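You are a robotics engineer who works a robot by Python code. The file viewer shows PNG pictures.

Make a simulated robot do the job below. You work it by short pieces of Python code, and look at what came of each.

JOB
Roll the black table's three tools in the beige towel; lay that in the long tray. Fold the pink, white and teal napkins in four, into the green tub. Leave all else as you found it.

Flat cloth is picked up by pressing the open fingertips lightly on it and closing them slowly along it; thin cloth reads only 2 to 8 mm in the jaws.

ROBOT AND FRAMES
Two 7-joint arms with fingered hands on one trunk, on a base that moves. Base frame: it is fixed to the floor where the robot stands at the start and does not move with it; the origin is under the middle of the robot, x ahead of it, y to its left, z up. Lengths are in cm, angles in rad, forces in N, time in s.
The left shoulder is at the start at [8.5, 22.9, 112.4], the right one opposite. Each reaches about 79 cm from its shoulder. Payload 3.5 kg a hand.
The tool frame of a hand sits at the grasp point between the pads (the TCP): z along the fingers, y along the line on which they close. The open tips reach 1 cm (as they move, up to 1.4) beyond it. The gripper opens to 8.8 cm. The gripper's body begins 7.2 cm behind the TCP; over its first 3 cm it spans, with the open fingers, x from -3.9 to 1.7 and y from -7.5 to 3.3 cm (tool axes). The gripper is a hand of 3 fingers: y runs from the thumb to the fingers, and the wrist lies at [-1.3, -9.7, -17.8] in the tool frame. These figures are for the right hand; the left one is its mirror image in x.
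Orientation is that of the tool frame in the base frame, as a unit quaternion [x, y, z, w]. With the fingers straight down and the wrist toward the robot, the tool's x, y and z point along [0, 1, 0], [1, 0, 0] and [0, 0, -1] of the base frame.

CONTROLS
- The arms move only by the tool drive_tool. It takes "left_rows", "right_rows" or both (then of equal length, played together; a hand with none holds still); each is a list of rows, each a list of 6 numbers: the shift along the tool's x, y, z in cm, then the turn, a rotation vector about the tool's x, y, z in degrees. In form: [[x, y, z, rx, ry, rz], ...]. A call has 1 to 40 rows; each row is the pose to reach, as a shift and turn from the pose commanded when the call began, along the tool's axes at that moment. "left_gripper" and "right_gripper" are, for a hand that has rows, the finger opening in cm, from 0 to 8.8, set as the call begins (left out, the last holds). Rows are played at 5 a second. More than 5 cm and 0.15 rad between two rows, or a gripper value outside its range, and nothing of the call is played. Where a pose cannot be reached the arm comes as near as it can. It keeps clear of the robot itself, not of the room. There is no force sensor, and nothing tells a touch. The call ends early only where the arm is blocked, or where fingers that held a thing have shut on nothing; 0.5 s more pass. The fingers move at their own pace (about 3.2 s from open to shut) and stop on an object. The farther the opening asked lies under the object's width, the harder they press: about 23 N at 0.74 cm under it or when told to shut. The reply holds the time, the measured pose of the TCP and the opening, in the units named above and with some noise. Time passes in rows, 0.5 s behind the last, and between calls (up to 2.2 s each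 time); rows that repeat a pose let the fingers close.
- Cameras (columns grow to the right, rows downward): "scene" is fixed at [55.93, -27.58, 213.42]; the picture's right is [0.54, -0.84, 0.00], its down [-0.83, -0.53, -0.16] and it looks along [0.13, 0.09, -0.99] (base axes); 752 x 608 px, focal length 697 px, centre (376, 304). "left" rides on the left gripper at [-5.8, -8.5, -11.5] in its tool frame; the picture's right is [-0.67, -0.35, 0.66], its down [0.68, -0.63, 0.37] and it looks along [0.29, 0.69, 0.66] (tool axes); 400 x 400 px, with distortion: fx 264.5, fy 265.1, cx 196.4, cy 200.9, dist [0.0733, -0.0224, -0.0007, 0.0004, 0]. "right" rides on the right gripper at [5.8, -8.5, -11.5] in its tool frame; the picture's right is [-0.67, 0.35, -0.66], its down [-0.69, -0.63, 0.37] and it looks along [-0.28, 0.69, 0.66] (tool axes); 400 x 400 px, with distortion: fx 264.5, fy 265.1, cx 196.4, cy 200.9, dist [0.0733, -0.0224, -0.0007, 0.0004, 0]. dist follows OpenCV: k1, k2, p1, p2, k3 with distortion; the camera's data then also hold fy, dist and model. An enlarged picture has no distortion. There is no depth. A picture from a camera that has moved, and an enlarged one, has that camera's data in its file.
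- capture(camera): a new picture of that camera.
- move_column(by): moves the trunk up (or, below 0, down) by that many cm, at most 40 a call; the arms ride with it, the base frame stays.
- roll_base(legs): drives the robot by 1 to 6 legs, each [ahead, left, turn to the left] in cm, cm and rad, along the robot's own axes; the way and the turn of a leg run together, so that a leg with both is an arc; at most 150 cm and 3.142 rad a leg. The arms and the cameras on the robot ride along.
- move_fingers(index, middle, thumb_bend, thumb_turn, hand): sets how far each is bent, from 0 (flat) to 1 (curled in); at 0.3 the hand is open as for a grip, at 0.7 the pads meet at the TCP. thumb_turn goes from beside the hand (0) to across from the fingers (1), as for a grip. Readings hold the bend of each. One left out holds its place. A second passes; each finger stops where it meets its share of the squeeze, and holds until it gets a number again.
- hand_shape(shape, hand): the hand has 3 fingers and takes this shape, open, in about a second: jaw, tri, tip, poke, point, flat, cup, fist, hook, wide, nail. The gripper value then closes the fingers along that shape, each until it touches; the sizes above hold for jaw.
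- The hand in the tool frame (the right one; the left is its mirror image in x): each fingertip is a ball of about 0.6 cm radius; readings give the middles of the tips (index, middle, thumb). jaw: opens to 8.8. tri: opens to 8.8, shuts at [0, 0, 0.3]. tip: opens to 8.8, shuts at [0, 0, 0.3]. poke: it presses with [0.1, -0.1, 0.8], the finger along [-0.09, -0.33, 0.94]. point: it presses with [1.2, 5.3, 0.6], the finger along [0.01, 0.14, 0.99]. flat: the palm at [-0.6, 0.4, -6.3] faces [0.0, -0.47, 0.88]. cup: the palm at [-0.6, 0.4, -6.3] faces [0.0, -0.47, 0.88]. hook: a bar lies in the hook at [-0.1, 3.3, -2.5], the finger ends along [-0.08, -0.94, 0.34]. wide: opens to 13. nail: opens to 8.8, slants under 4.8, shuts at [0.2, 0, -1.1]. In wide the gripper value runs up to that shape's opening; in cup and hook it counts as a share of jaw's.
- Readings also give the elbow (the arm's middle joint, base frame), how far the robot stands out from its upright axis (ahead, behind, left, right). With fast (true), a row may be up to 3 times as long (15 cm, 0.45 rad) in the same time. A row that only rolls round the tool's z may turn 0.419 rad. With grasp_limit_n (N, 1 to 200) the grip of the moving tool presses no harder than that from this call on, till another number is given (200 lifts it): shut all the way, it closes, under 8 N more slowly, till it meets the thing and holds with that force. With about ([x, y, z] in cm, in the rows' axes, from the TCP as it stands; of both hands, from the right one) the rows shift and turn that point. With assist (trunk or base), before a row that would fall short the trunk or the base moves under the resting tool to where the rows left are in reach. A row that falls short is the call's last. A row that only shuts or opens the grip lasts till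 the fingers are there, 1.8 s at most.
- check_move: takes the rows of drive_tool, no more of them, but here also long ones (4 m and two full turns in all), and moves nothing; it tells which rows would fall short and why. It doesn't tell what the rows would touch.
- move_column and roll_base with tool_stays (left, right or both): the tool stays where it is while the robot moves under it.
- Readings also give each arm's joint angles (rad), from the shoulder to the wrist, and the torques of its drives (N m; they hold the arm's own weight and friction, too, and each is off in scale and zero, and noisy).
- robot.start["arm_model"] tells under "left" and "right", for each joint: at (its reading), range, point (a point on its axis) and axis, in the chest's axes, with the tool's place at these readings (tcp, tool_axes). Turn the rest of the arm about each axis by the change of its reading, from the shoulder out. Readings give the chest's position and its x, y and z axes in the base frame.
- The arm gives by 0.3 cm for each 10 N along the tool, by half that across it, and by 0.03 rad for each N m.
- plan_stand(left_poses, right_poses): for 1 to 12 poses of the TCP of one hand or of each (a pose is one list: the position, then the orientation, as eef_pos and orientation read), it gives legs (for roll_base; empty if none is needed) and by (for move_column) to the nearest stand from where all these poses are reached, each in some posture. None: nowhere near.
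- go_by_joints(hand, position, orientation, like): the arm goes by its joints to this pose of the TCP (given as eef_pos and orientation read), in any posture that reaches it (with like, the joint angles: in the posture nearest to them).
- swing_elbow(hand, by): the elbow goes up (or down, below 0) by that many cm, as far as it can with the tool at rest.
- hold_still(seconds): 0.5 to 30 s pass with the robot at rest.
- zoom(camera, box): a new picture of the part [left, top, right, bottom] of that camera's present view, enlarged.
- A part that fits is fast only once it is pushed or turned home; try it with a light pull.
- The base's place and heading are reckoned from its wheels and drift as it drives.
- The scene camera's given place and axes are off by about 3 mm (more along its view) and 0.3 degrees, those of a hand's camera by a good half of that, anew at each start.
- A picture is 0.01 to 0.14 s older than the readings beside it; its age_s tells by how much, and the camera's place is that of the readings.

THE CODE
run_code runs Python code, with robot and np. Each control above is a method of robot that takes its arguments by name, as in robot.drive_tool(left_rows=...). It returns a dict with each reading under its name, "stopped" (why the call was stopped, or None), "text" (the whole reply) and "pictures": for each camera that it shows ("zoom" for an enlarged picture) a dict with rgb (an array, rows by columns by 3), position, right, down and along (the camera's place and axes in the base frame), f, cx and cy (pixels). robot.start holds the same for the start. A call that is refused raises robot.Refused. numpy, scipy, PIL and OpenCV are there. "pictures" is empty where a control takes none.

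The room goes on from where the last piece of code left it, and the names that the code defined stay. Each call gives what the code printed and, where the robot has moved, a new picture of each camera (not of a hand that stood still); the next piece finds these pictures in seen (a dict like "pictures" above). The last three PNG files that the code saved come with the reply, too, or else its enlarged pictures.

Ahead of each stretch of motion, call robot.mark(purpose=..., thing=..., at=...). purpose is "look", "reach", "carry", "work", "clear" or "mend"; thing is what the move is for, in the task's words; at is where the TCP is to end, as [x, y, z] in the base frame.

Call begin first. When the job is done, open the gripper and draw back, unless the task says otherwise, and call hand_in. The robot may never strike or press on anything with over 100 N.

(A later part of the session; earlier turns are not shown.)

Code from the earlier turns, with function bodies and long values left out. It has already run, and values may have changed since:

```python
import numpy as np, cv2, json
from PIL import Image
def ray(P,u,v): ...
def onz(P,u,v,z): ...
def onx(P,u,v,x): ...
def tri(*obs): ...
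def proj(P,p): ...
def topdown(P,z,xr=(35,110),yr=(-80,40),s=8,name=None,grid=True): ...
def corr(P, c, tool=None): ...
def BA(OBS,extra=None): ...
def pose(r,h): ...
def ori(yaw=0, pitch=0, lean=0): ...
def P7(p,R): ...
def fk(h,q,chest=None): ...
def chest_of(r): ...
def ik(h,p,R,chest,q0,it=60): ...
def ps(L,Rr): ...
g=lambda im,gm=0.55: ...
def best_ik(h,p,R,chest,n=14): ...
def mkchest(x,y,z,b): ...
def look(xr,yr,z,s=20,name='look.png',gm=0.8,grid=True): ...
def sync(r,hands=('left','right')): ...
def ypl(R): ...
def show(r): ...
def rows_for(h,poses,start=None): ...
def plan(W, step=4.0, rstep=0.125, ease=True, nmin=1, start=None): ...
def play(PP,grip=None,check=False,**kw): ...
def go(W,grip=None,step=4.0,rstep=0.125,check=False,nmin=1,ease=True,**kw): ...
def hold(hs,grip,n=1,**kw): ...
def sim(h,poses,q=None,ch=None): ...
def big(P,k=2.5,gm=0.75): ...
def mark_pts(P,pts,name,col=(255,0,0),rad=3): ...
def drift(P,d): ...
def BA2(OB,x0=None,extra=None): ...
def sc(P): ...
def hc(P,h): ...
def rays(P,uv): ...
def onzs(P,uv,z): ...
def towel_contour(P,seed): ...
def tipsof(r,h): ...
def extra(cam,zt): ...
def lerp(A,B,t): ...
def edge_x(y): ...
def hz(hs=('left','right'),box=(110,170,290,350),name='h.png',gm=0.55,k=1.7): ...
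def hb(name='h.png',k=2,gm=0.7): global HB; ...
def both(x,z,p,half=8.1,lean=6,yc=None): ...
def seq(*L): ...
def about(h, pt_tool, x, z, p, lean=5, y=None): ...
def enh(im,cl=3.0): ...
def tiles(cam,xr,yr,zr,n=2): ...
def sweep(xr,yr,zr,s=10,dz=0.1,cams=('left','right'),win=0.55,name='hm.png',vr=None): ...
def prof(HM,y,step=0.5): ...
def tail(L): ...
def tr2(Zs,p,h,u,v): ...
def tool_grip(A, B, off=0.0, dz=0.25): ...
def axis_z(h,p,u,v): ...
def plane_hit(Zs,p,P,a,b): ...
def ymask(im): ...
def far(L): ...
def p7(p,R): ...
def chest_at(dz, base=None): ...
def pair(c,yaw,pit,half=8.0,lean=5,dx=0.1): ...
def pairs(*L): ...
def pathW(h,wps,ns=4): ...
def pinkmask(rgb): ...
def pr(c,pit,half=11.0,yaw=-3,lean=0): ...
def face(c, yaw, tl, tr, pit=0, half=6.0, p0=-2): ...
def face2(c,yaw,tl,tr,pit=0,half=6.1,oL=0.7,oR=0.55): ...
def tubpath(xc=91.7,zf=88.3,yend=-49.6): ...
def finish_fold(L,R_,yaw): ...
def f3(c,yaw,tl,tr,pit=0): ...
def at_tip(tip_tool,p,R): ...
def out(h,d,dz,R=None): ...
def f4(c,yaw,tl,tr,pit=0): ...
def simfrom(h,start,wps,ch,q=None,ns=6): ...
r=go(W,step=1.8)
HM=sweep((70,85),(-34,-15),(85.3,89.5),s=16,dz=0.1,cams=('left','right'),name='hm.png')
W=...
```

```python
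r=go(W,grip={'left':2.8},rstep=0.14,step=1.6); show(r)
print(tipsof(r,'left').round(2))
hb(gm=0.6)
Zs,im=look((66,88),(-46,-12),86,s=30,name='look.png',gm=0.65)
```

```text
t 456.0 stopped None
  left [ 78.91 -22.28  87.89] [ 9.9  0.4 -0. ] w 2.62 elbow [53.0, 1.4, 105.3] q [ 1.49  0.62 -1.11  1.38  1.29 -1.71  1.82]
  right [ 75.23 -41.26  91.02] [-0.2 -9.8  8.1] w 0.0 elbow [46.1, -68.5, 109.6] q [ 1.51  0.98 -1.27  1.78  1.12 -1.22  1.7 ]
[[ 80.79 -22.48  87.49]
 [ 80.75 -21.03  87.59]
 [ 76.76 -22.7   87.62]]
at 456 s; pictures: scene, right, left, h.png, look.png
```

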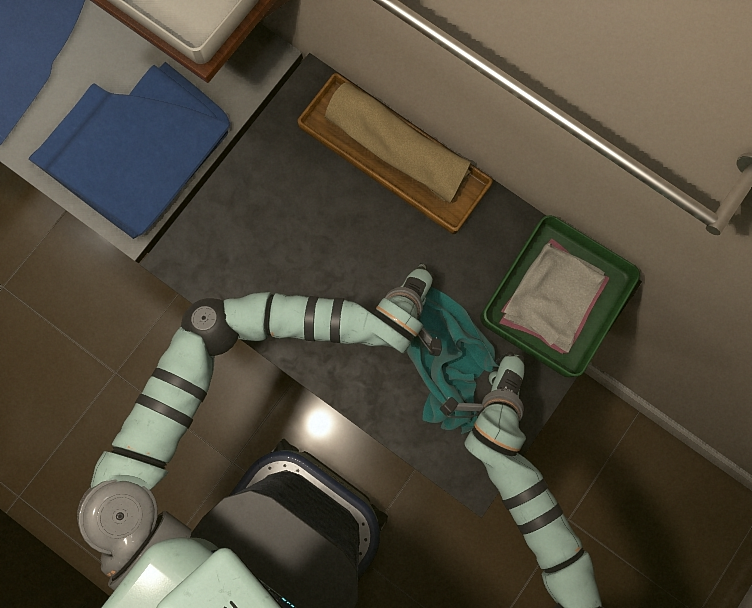

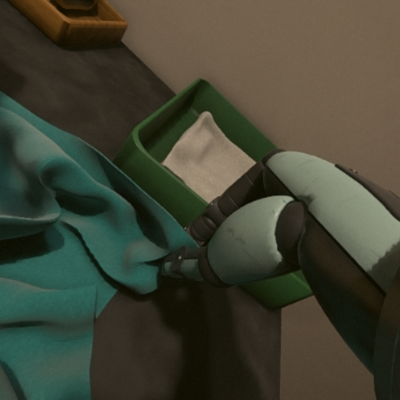

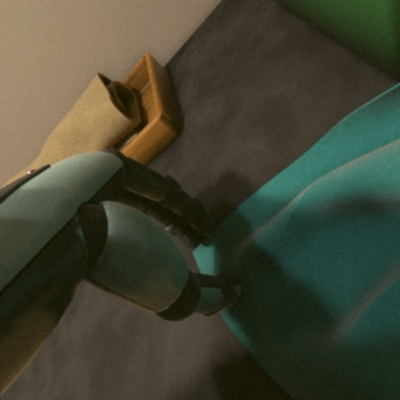

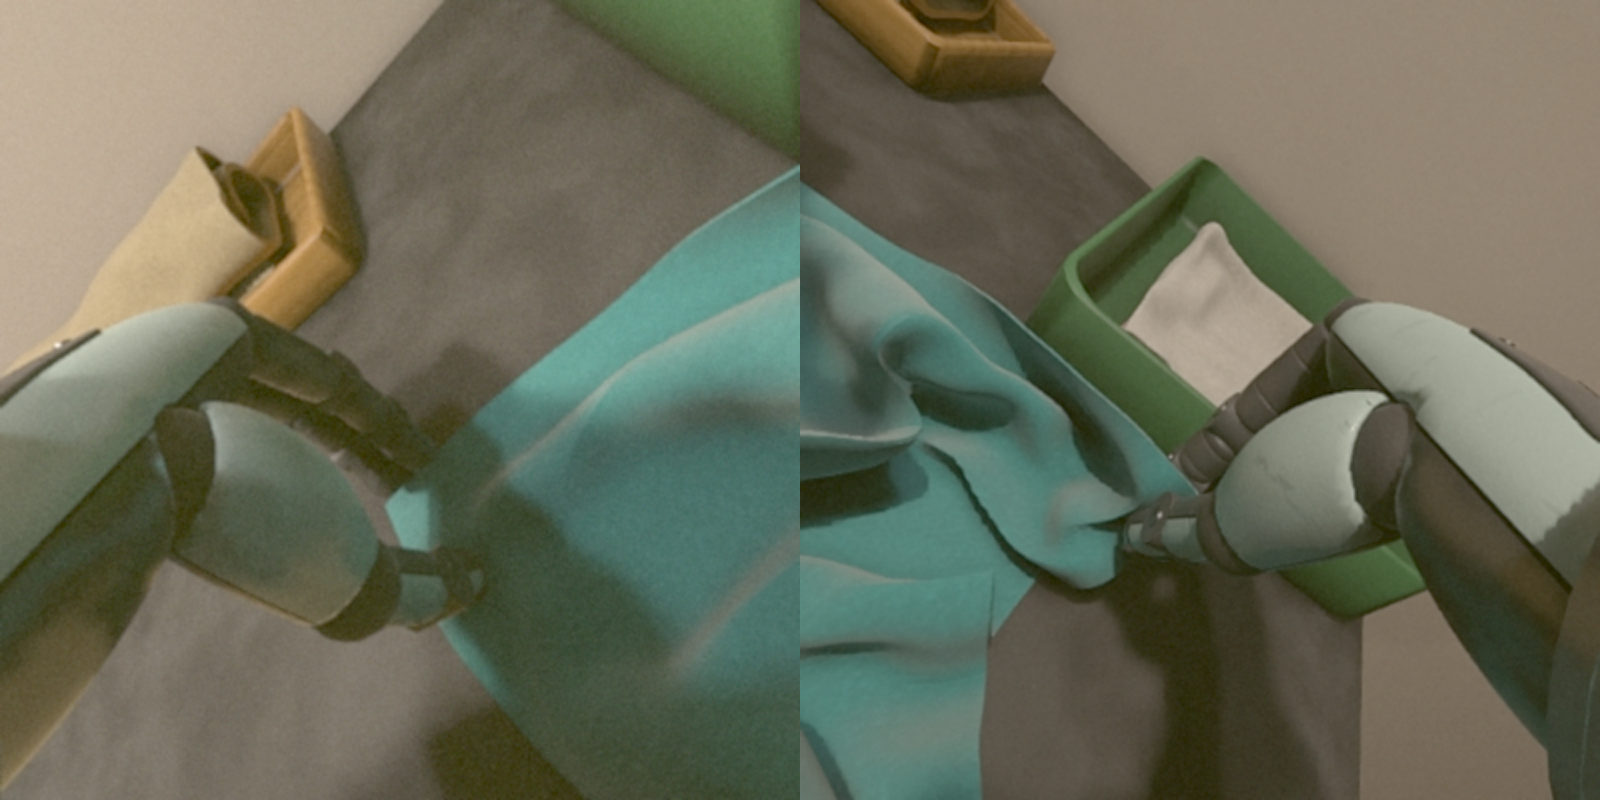

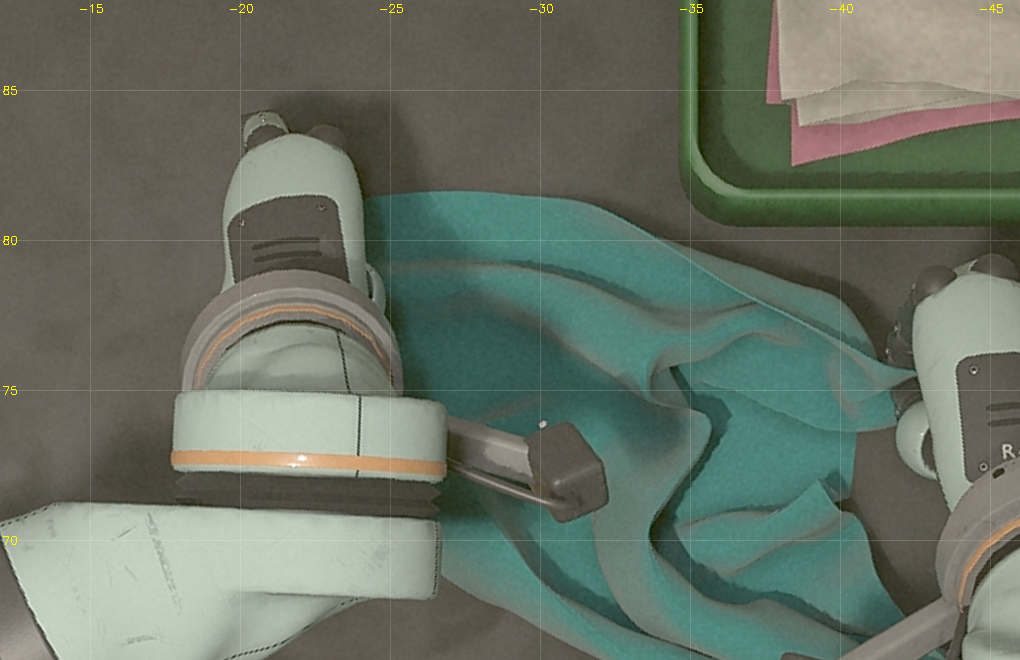

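```python
Zl=hc(robot.zoom(camera='left',box=[170,170,290,320])['pictures']['zoom'],'left'); Image.fromarray(cv2.resize(g(Zl['rgb'],0.5),None,fx=2.4,fy=2.4,interpolation=cv2.INTER_CUBIC)).save('z1.png')
for z in (85.85,86.5,87.2):
    print(z,[tuple(onz(HB['left'],u,v,z).round(1)[:2]) for u,v in [(385,502),(430,462),(500,392),(600,315),(680,243),(790,172),(440,628),(500,710)]])
print(proj(HB['left'],tipsof(r,'left')).round(0))
HM=sweep((72,85),(-34,-17),(85.3,89.5),s=16,dz=0.1,cams=('left',),name='hm.png')
for y in (-25,-26,-27,-29): prof(HM,y,0.7)
```

```text
85.85 [(np.float64(81.0), np.float64(-19.7)), (np.float64(81.3), np.float64(-21.9)), (np.float64(82.0), np.float64(-25.1)), (np.float64(82.1), np.float64(-28.7)), (np.float64(82.5), np.float64(-31.4)), (np.float64(82.3), np.float64(-34.0)), (np.float64(76.5), np.float64(-20.5)), (np.float64(74.2), np.float64(-21.5))]
86.5 [(np.float64(80.6), np.float64(-20.2)), (np.float64(80.9), np.float64(-22.3)), (np.float64(81.5), np.float64(-25.3)), (np.float64(81.6), np.float64(-28.8)), (np.float64(82.0), np.float64(-31.3)), (np.float64(81.8), np.float64(-33.7)), (np.float64(76.3), np.float64(-20.9)), (np.float64(74.0), np.float64(-21.9))]
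87.2 [(np.float64(80.1), np.float64(-20.7)), (np.float64(80.4), np.float64(-22.7)), (np.float64(81.0), np.float64(-25.5)), (np.float64(81.1), np.float64(-28.8)), (np.float64(81.5), np.float64(-31.1)), (np.float64(81.2), np.float64(-33.5)), (np.float64(76.0), np.float64(-21.4)), (np.float64(73.9), np.float64(-22.3))]
[[416. 451.]
 [379. 476.]
 [462. 575.]]
y -25 78.9:87.6 79.6:87.5 80.3:88.4
y -26 74.8:89.0 75.5:88.5 76.2:88.3 76.9:88.1 77.6:88.7 78.9:87.3 79.6:87.1 80.3:86.7 81.0:86.5 81.7:86.5 82.4:86.5
y -27 74.8:89.5 75.5:88.7 76.2:88.3 76.9:88.5 77.6:88.3 78.2:87.5 78.9:87.4 80.3:86.7 81.0:86.6 81.7:86.6 82.4:86.6
y -29 76.2:88.5 76.9:88.3 77.6:88.6 78.2:88.6 78.9:88.6 79.6:86.5 80.3:86.9 81.0:87.0 81.7:87.0 82.4:87.0
at 456 s; pictures: z1.png, hm.png
```

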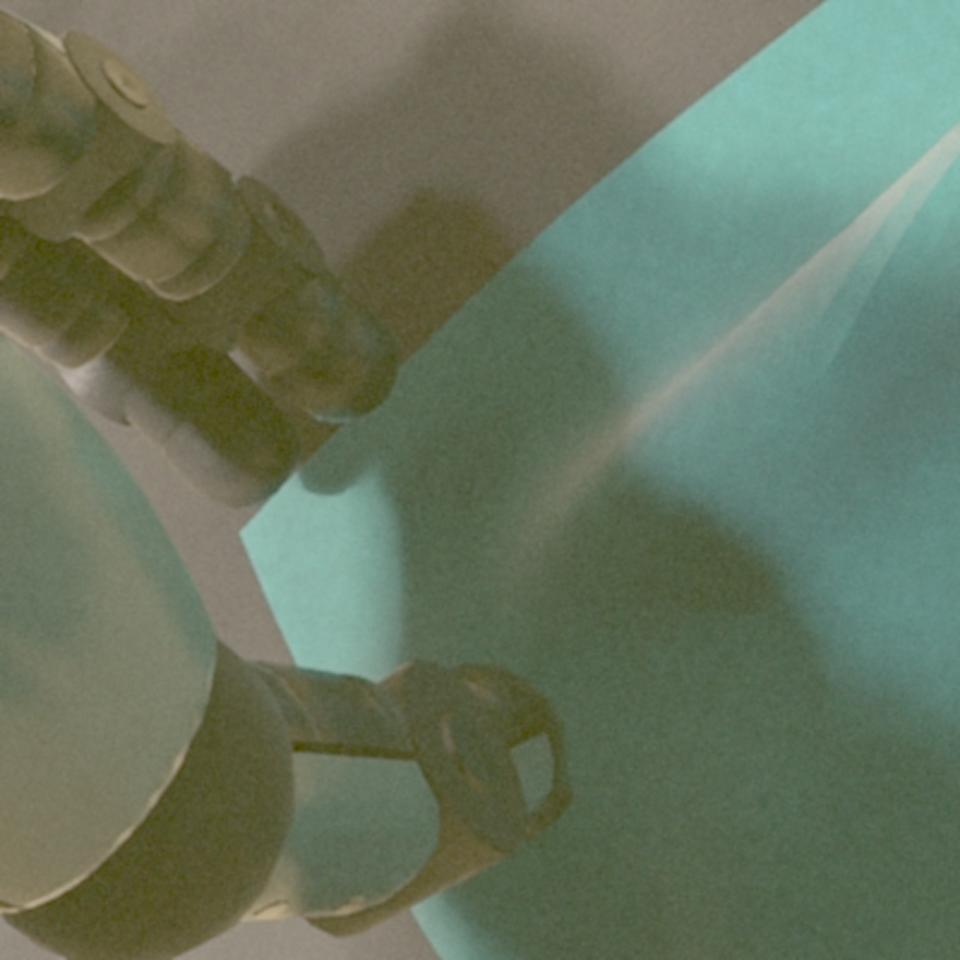

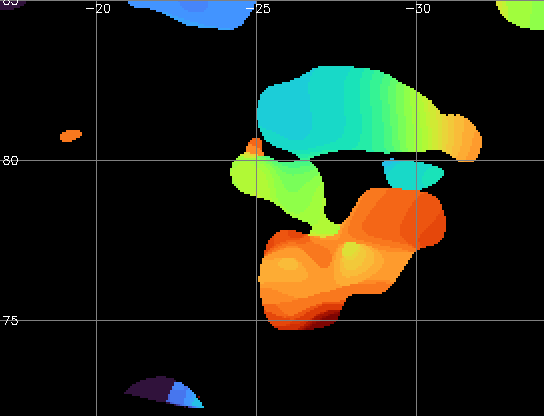

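```python
r=go({'left':[((78.62,-22.65,86.76),ori(10,0.3,0))]},step=0.6)
r=hold(['left'],{'left':0},n=1,grasp_limit_n=12); show(r)
print(tipsof(r,'left').round(2))
hz(hs=('left',),box=(160,170,310,320),k=2.2,gm=0.55)
```

```text
t 459.2 stopped None
  left [ 78.49 -22.59  87.11] [10.   0.1 -0.1] w 0.0 elbow [53.0, 1.3, 104.8] q [ 1.47  0.61 -1.12  1.39  1.27 -1.71  1.83]
  right [ 75.2  -41.25  91.01] [-0.2 -9.8  8.1] w 0.0 elbow [46.1, -68.5, 109.6] q [ 1.51  0.98 -1.27  1.78  1.12 -1.22  1.69]
[[ 78.92 -23.15  86.72]
 [ 78.71 -21.64  86.69]
 [ 77.69 -22.77  86.65]]
at 459 s; pictures: scene, left, h.png
```

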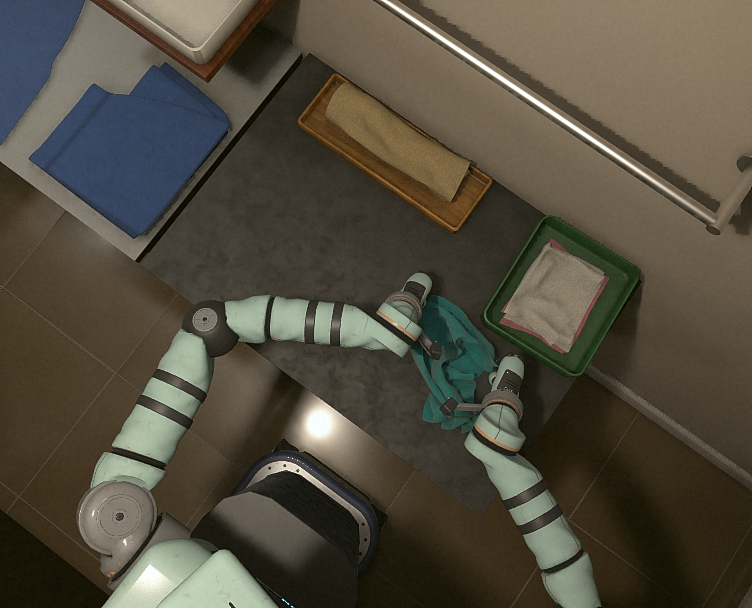

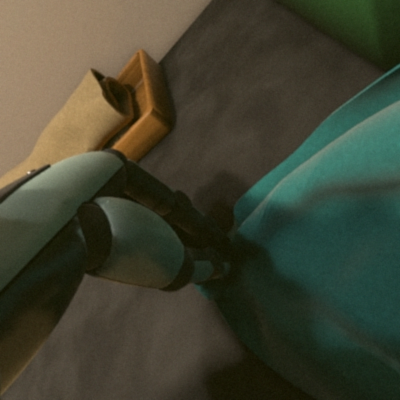

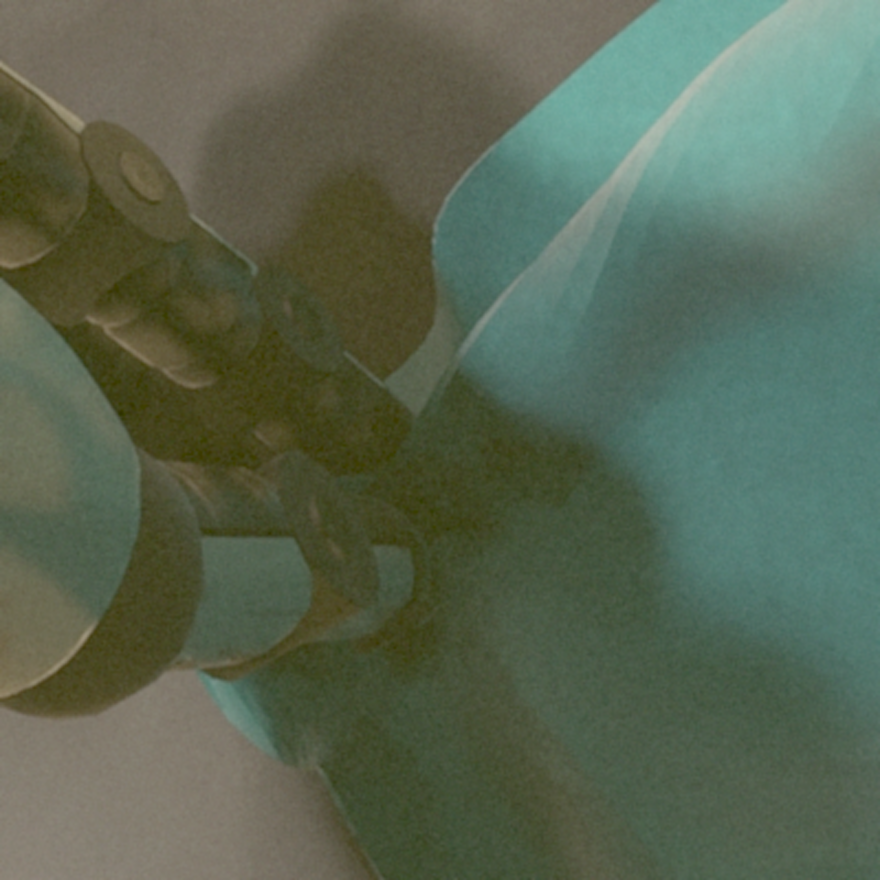

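```python
robot.mark(purpose='work',thing='teal napkin',at=[67.3,-7,121.5])
W={'left':[((78.3,-22.0,90),ori(8,-4,0))],'right':[((75.6,-41.4,92.5),ori(0,-11,7))]}
W2=pairs(pr((75.5,-28.5,98),-20,half=10.2,yaw=-3,lean=3),pr((72.5,-24,106),-32,half=10.4,yaw=-3,lean=0))
W={h:W[h]+W2[h] for h in W}
r=go(W,step=2.6); show(r)
hb(gm=0.6)
Zs,im=look((50,88),(-50,0),92,s=20,name='look.png',gm=0.65)
```

```text
t 462.4 stopped None
  left [ 72.92 -13.41 106.  ] [ -2.6 -32.1  -0.5] w 0.0 elbow [46.5, 15.8, 111.4] q [ 1.44  1.18 -0.92  2.17  1.03 -1.67  1.84]
  right [ 71.91 -34.34 105.95] [ -2.9 -31.7  -0. ] w 0.0 elbow [48.7, -63.0, 115.7] q [ 1.78  0.85 -1.24  2.    1.13 -1.87  2.16]
at 462 s; pictures: scene, right, left, h.png, look.png
```

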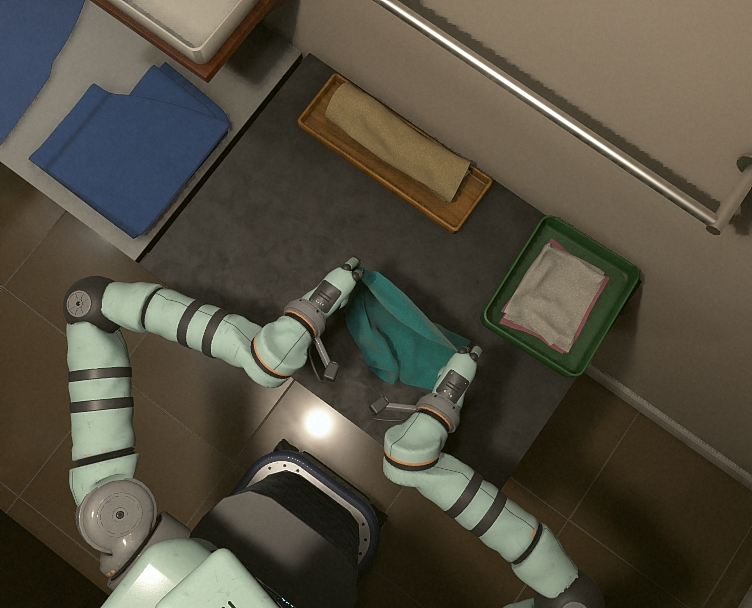

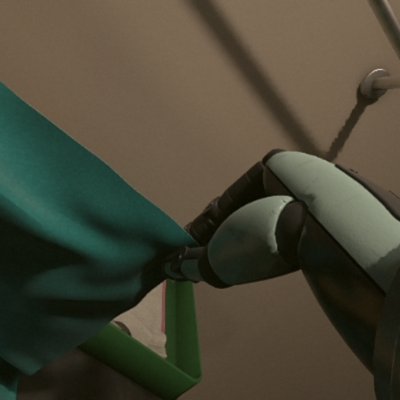

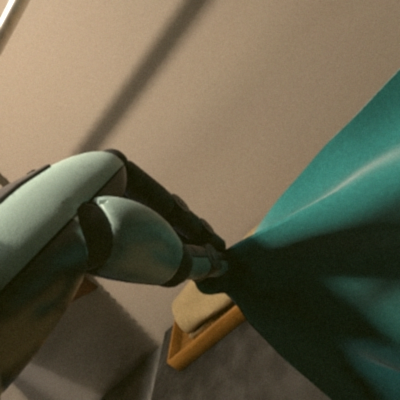

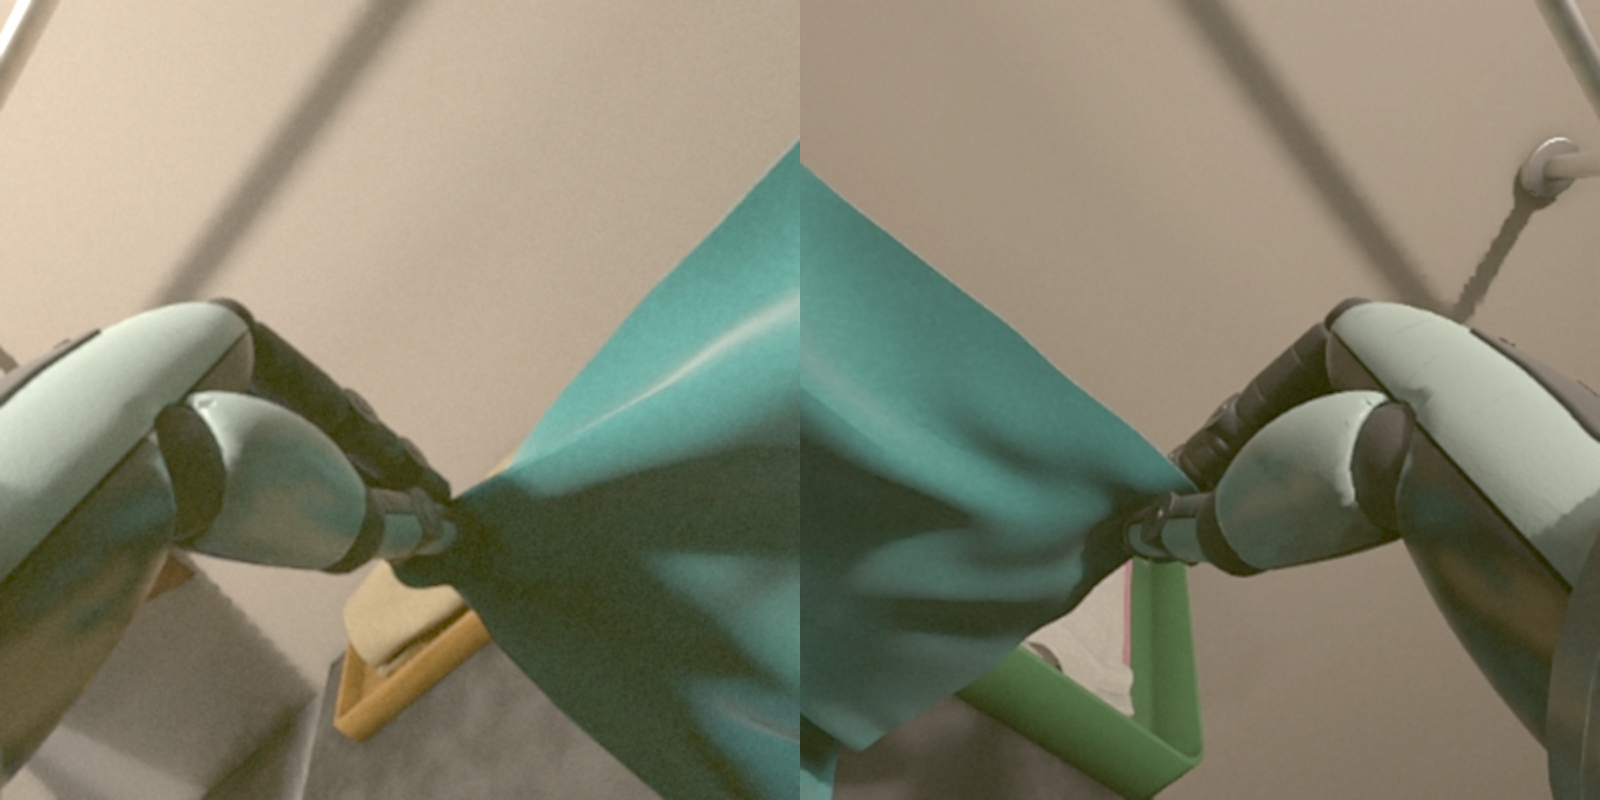

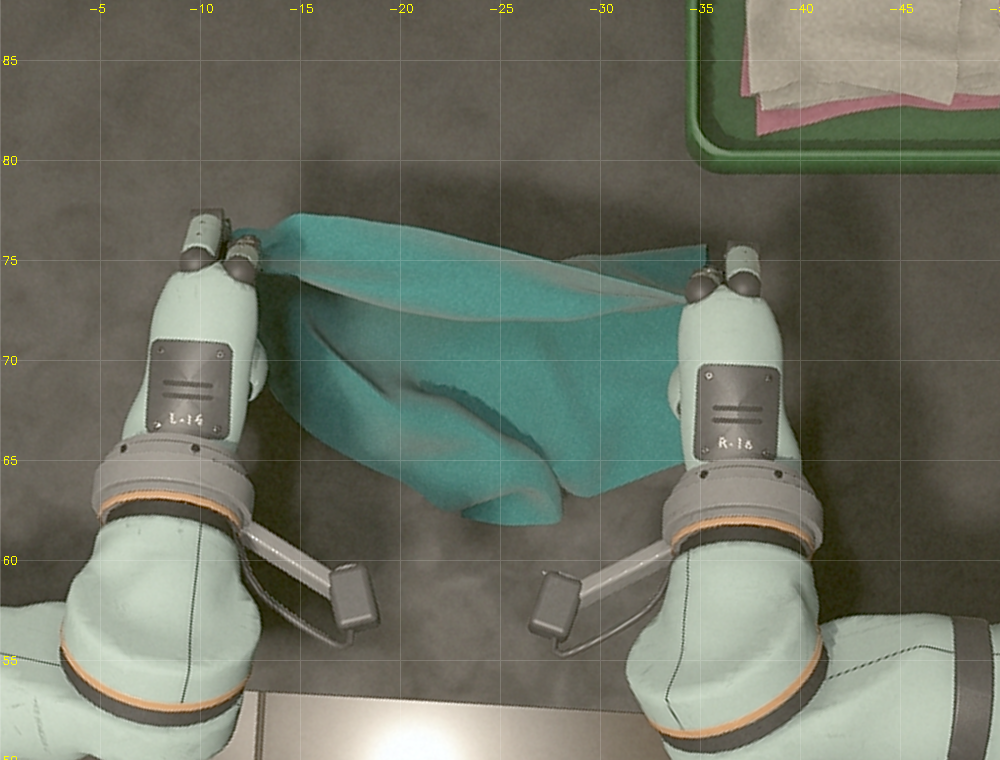

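```python
W=pairs(pr((69.5,-20.5,114),-41,half=10.6),pr((67.3,-18,121.5),-48,half=10.75))
for h in W: sim(h,pathW(h,W[h]))
r=go(W,step=2.6); show(r)
hb(gm=0.6)
Zs,im=look((50,88),(-45,8),92,s=20,name='look.png',gm=0.65)
```

```text
left q [ 1.55  1.5  -0.7   2.31  1.15 -1.57  1.75] margin 0.20 err 0.00 elbow [ 39.  21. 118.] wrist [ 48.  -5. 126.] reach 29.1
right q [ 2.07  0.74 -1.16  2.    1.31 -2.21  2.31] margin 0.47 err 0.00 elbow [ 48. -58. 123.] wrist [ 47. -29. 126.] reach 36.5
t 465.3 stopped None
  left [ 67.66  -7.04 121.45] [ -3.  -48.2  -0.2] w 0.0 elbow [38.59, 21.2, 117.9] q [ 1.54  1.53 -0.69  2.33  1.15 -1.55  1.75]
  right [ 66.64 -28.67 121.53] [ -2.9 -48.   -0. ] w 0.0 elbow [48.1, -57.6, 123.9] q [ 2.09  0.74 -1.17  2.01  1.33 -2.22  2.33]
at 466 s; pictures: scene, right, left, h.png, look.png
```

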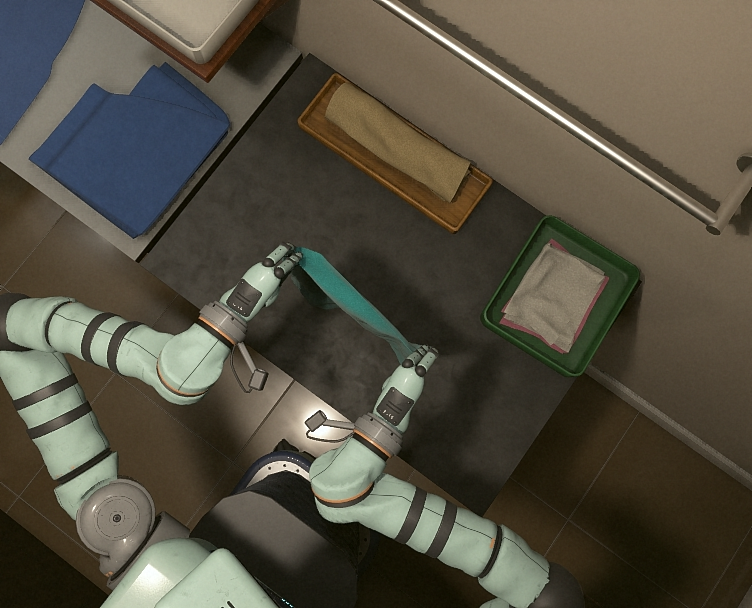

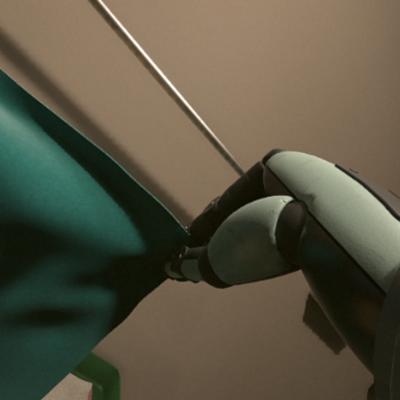

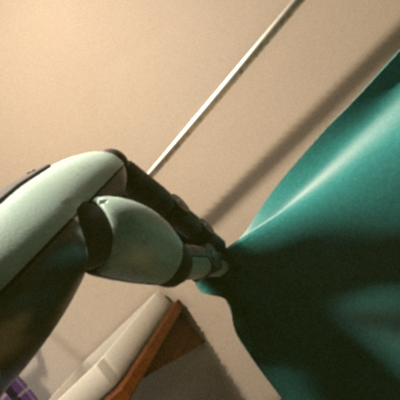

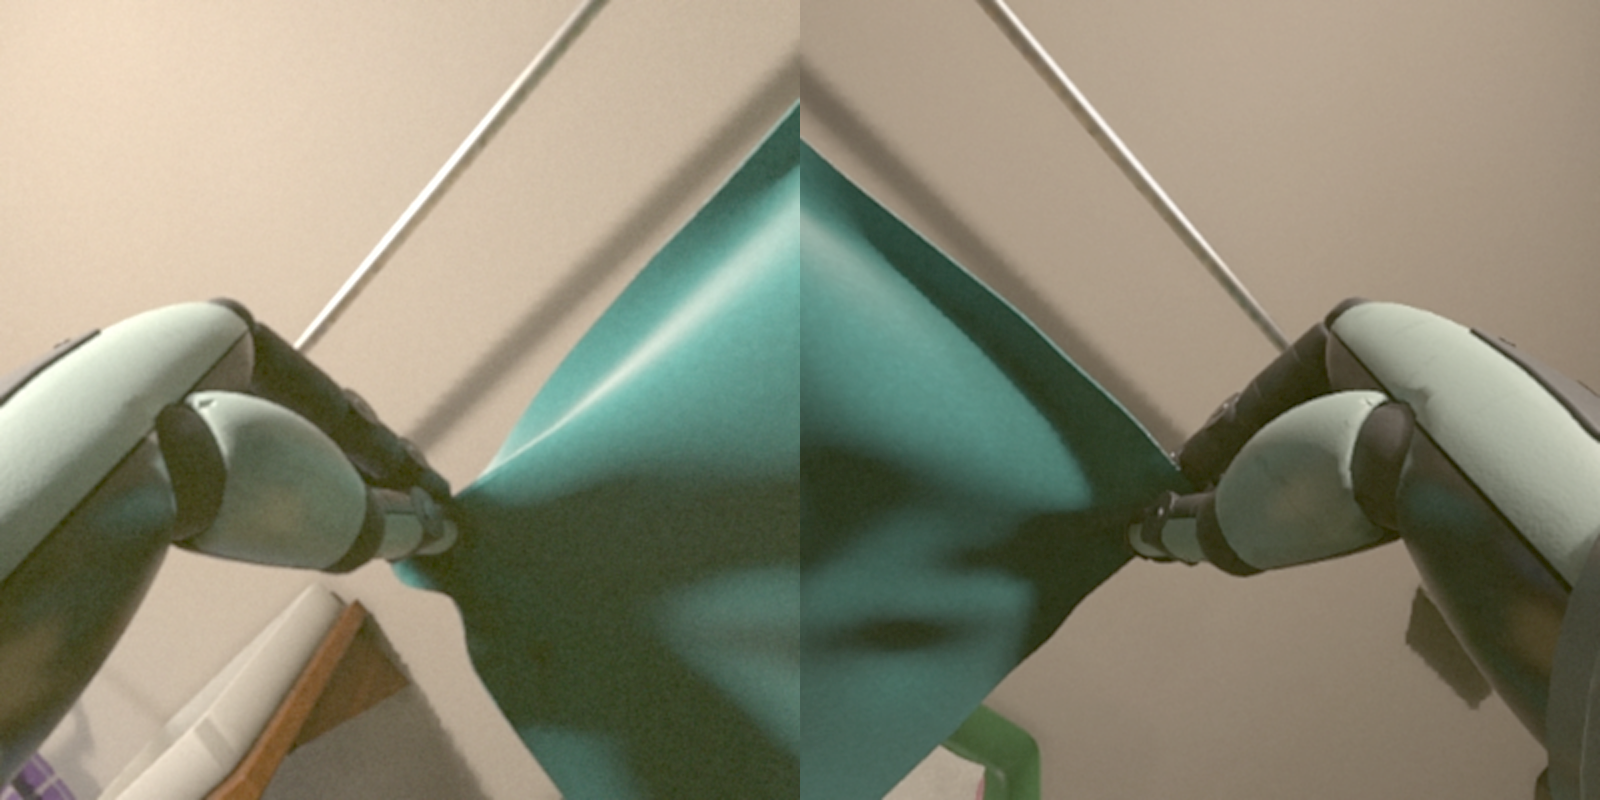

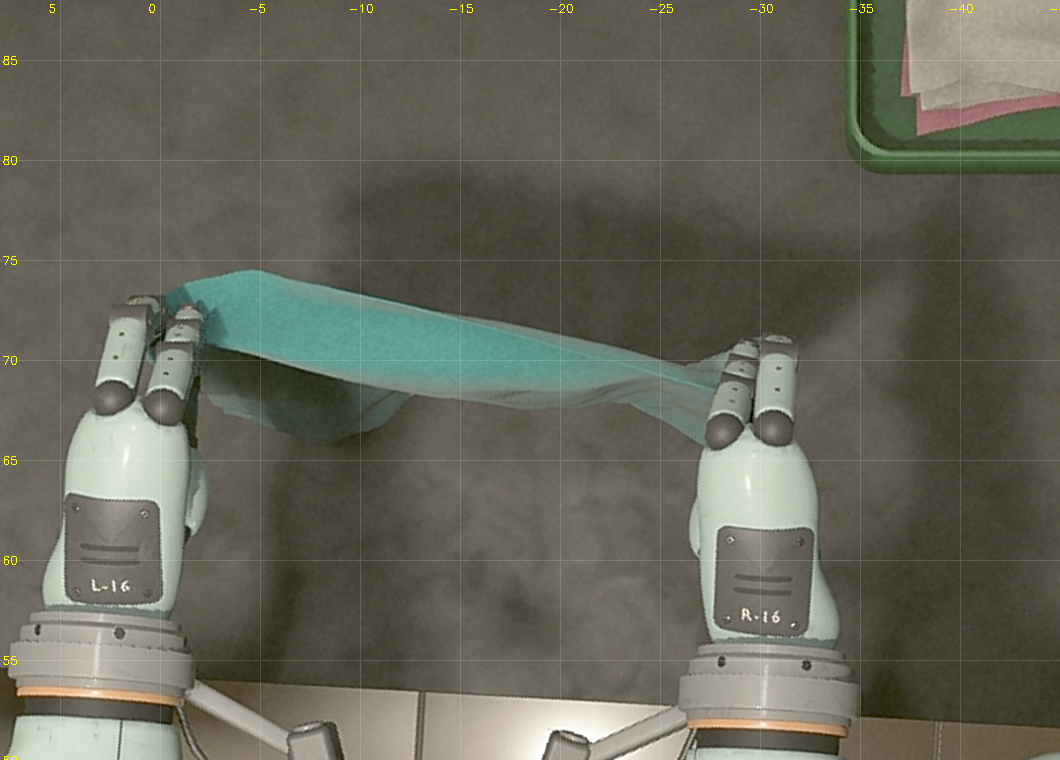

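```python
robot.mark(purpose='work',thing='teal napkin',at=[88.5,-7.3,103])
hf=10.75
W=pairs(pr((70.8,-18.1,118.0),-44,hf),pr((77,-18.4,112.6),-37,hf),pr((84,-18.8,107.2),-30,hf),pr((88,-19,102.8),-27,hf))
r=go(W,step=2.4); show(r)
hb(gm=0.6)
Zs,im=look((58,96),(-40,4),86,s=22,name='look.png',gm=0.65)
```

```text
t 469.9 stopped None
  left [ 88.43  -8.08 102.76] [ -2.8 -27.2  -0.3] w 0.0 elbow [49.3, 12.0, 109.8] q [ 1.46  1.01 -0.96  1.45  0.97 -1.11  1.26]
  right [ 87.4  -29.75 102.75] [ -2.9 -27.2  -0.3] w 0.0 elbow [51.6, -52.1, 113.4] q [ 1.81  0.47 -1.28  1.11  0.96 -1.3   1.64]
at 470 s; pictures: scene, right, left, h.png, look.png
```

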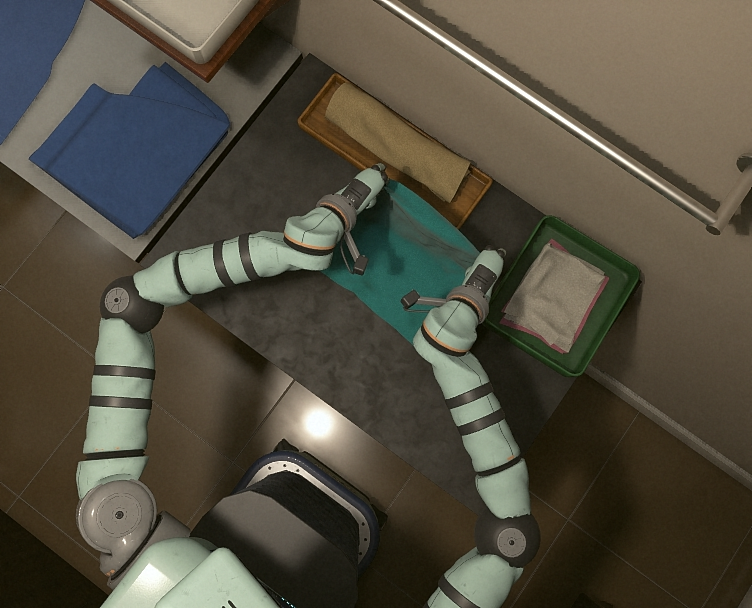

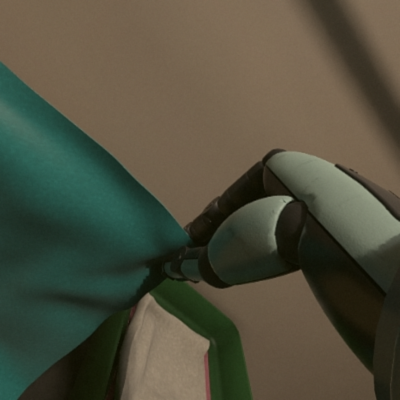

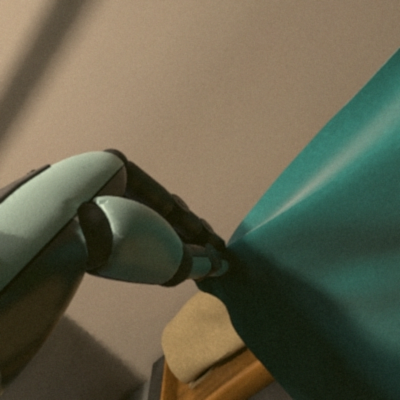

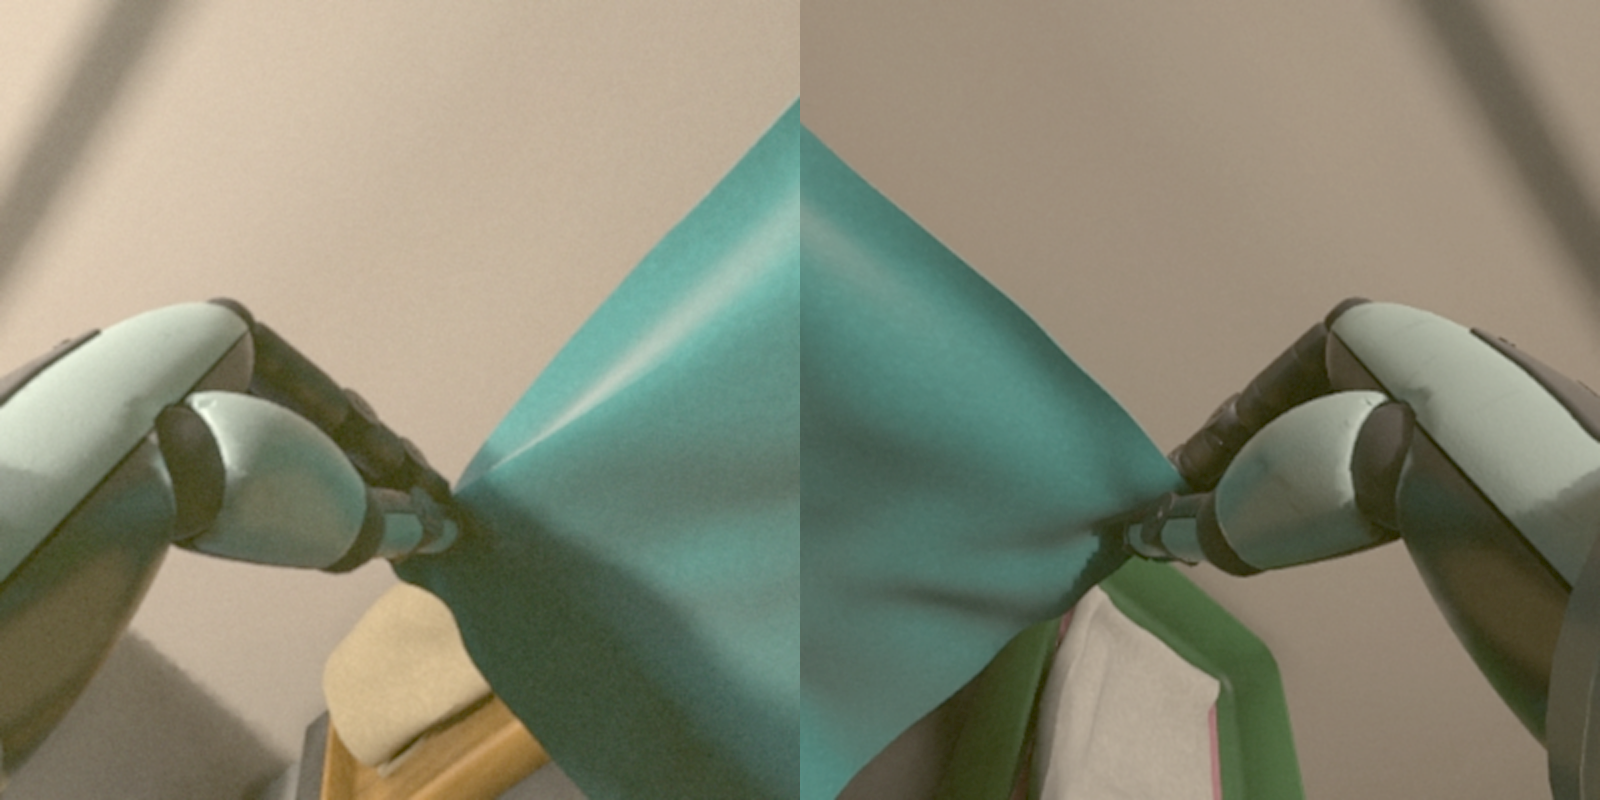

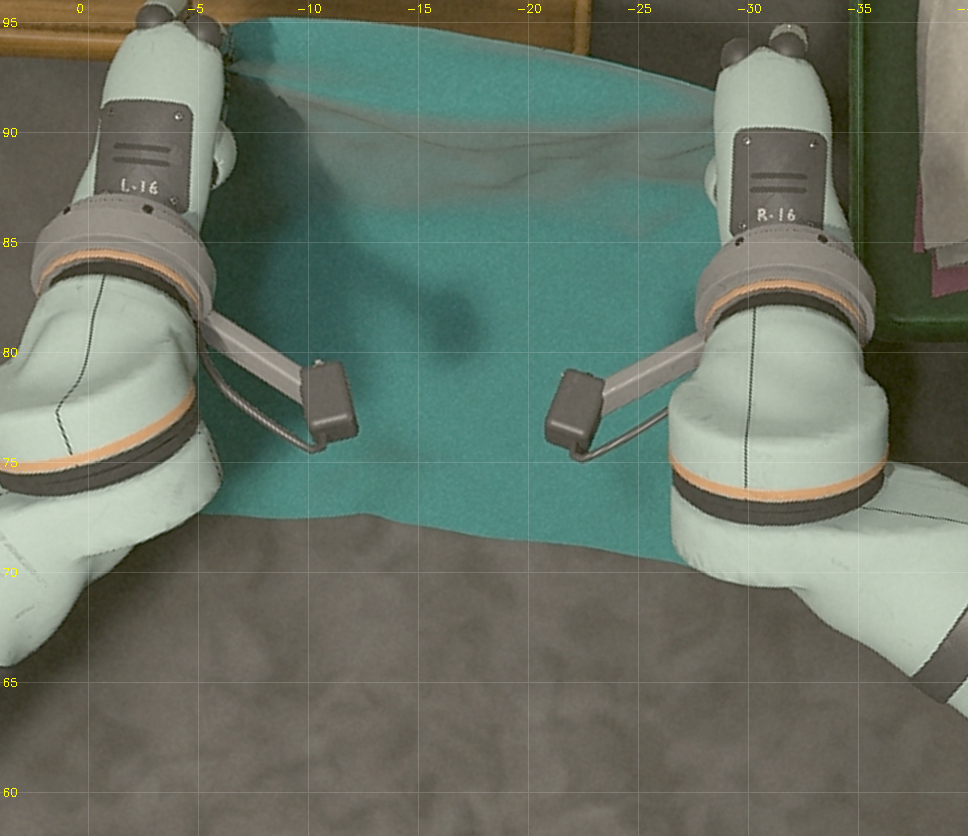

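```python
robot.mark(purpose='work',thing='teal napkin',at=[75,-7,87.8])
W=pairs(pr((87.8,-19,99.7),-27,hf,-4),pr((83,-18.6,97.4),-28,hf,-4.5),pr((78.8,-18.3,93.8),-29,hf,-5),pr((76.8,-18.1,91.3),-30,hf,-5))
r=go(W,step=2.0); show(r)
hb(gm=0.6)
Zs,im=look((58,96),(-40,4),86,s=22,name='look.png',gm=0.65)
```

```text
t 472.8 stopped None
  left [77.66 -7.3  91.28] [ -4.7 -30.   -0.2] w 0.0 elbow [43.0, 18.4, 103.5] q [ 1.05  1.17 -0.92  1.96  0.56 -1.16  1.64]
  right [ 75.78 -28.89  91.27] [ -4.8 -29.8  -0.3] w 0.0 elbow [51.0, -56.2, 106.7] q [ 1.59  0.53 -1.39  1.67  0.8  -1.76  2.22]
at 473 s; pictures: scene, right, left, h.png, look.png
```

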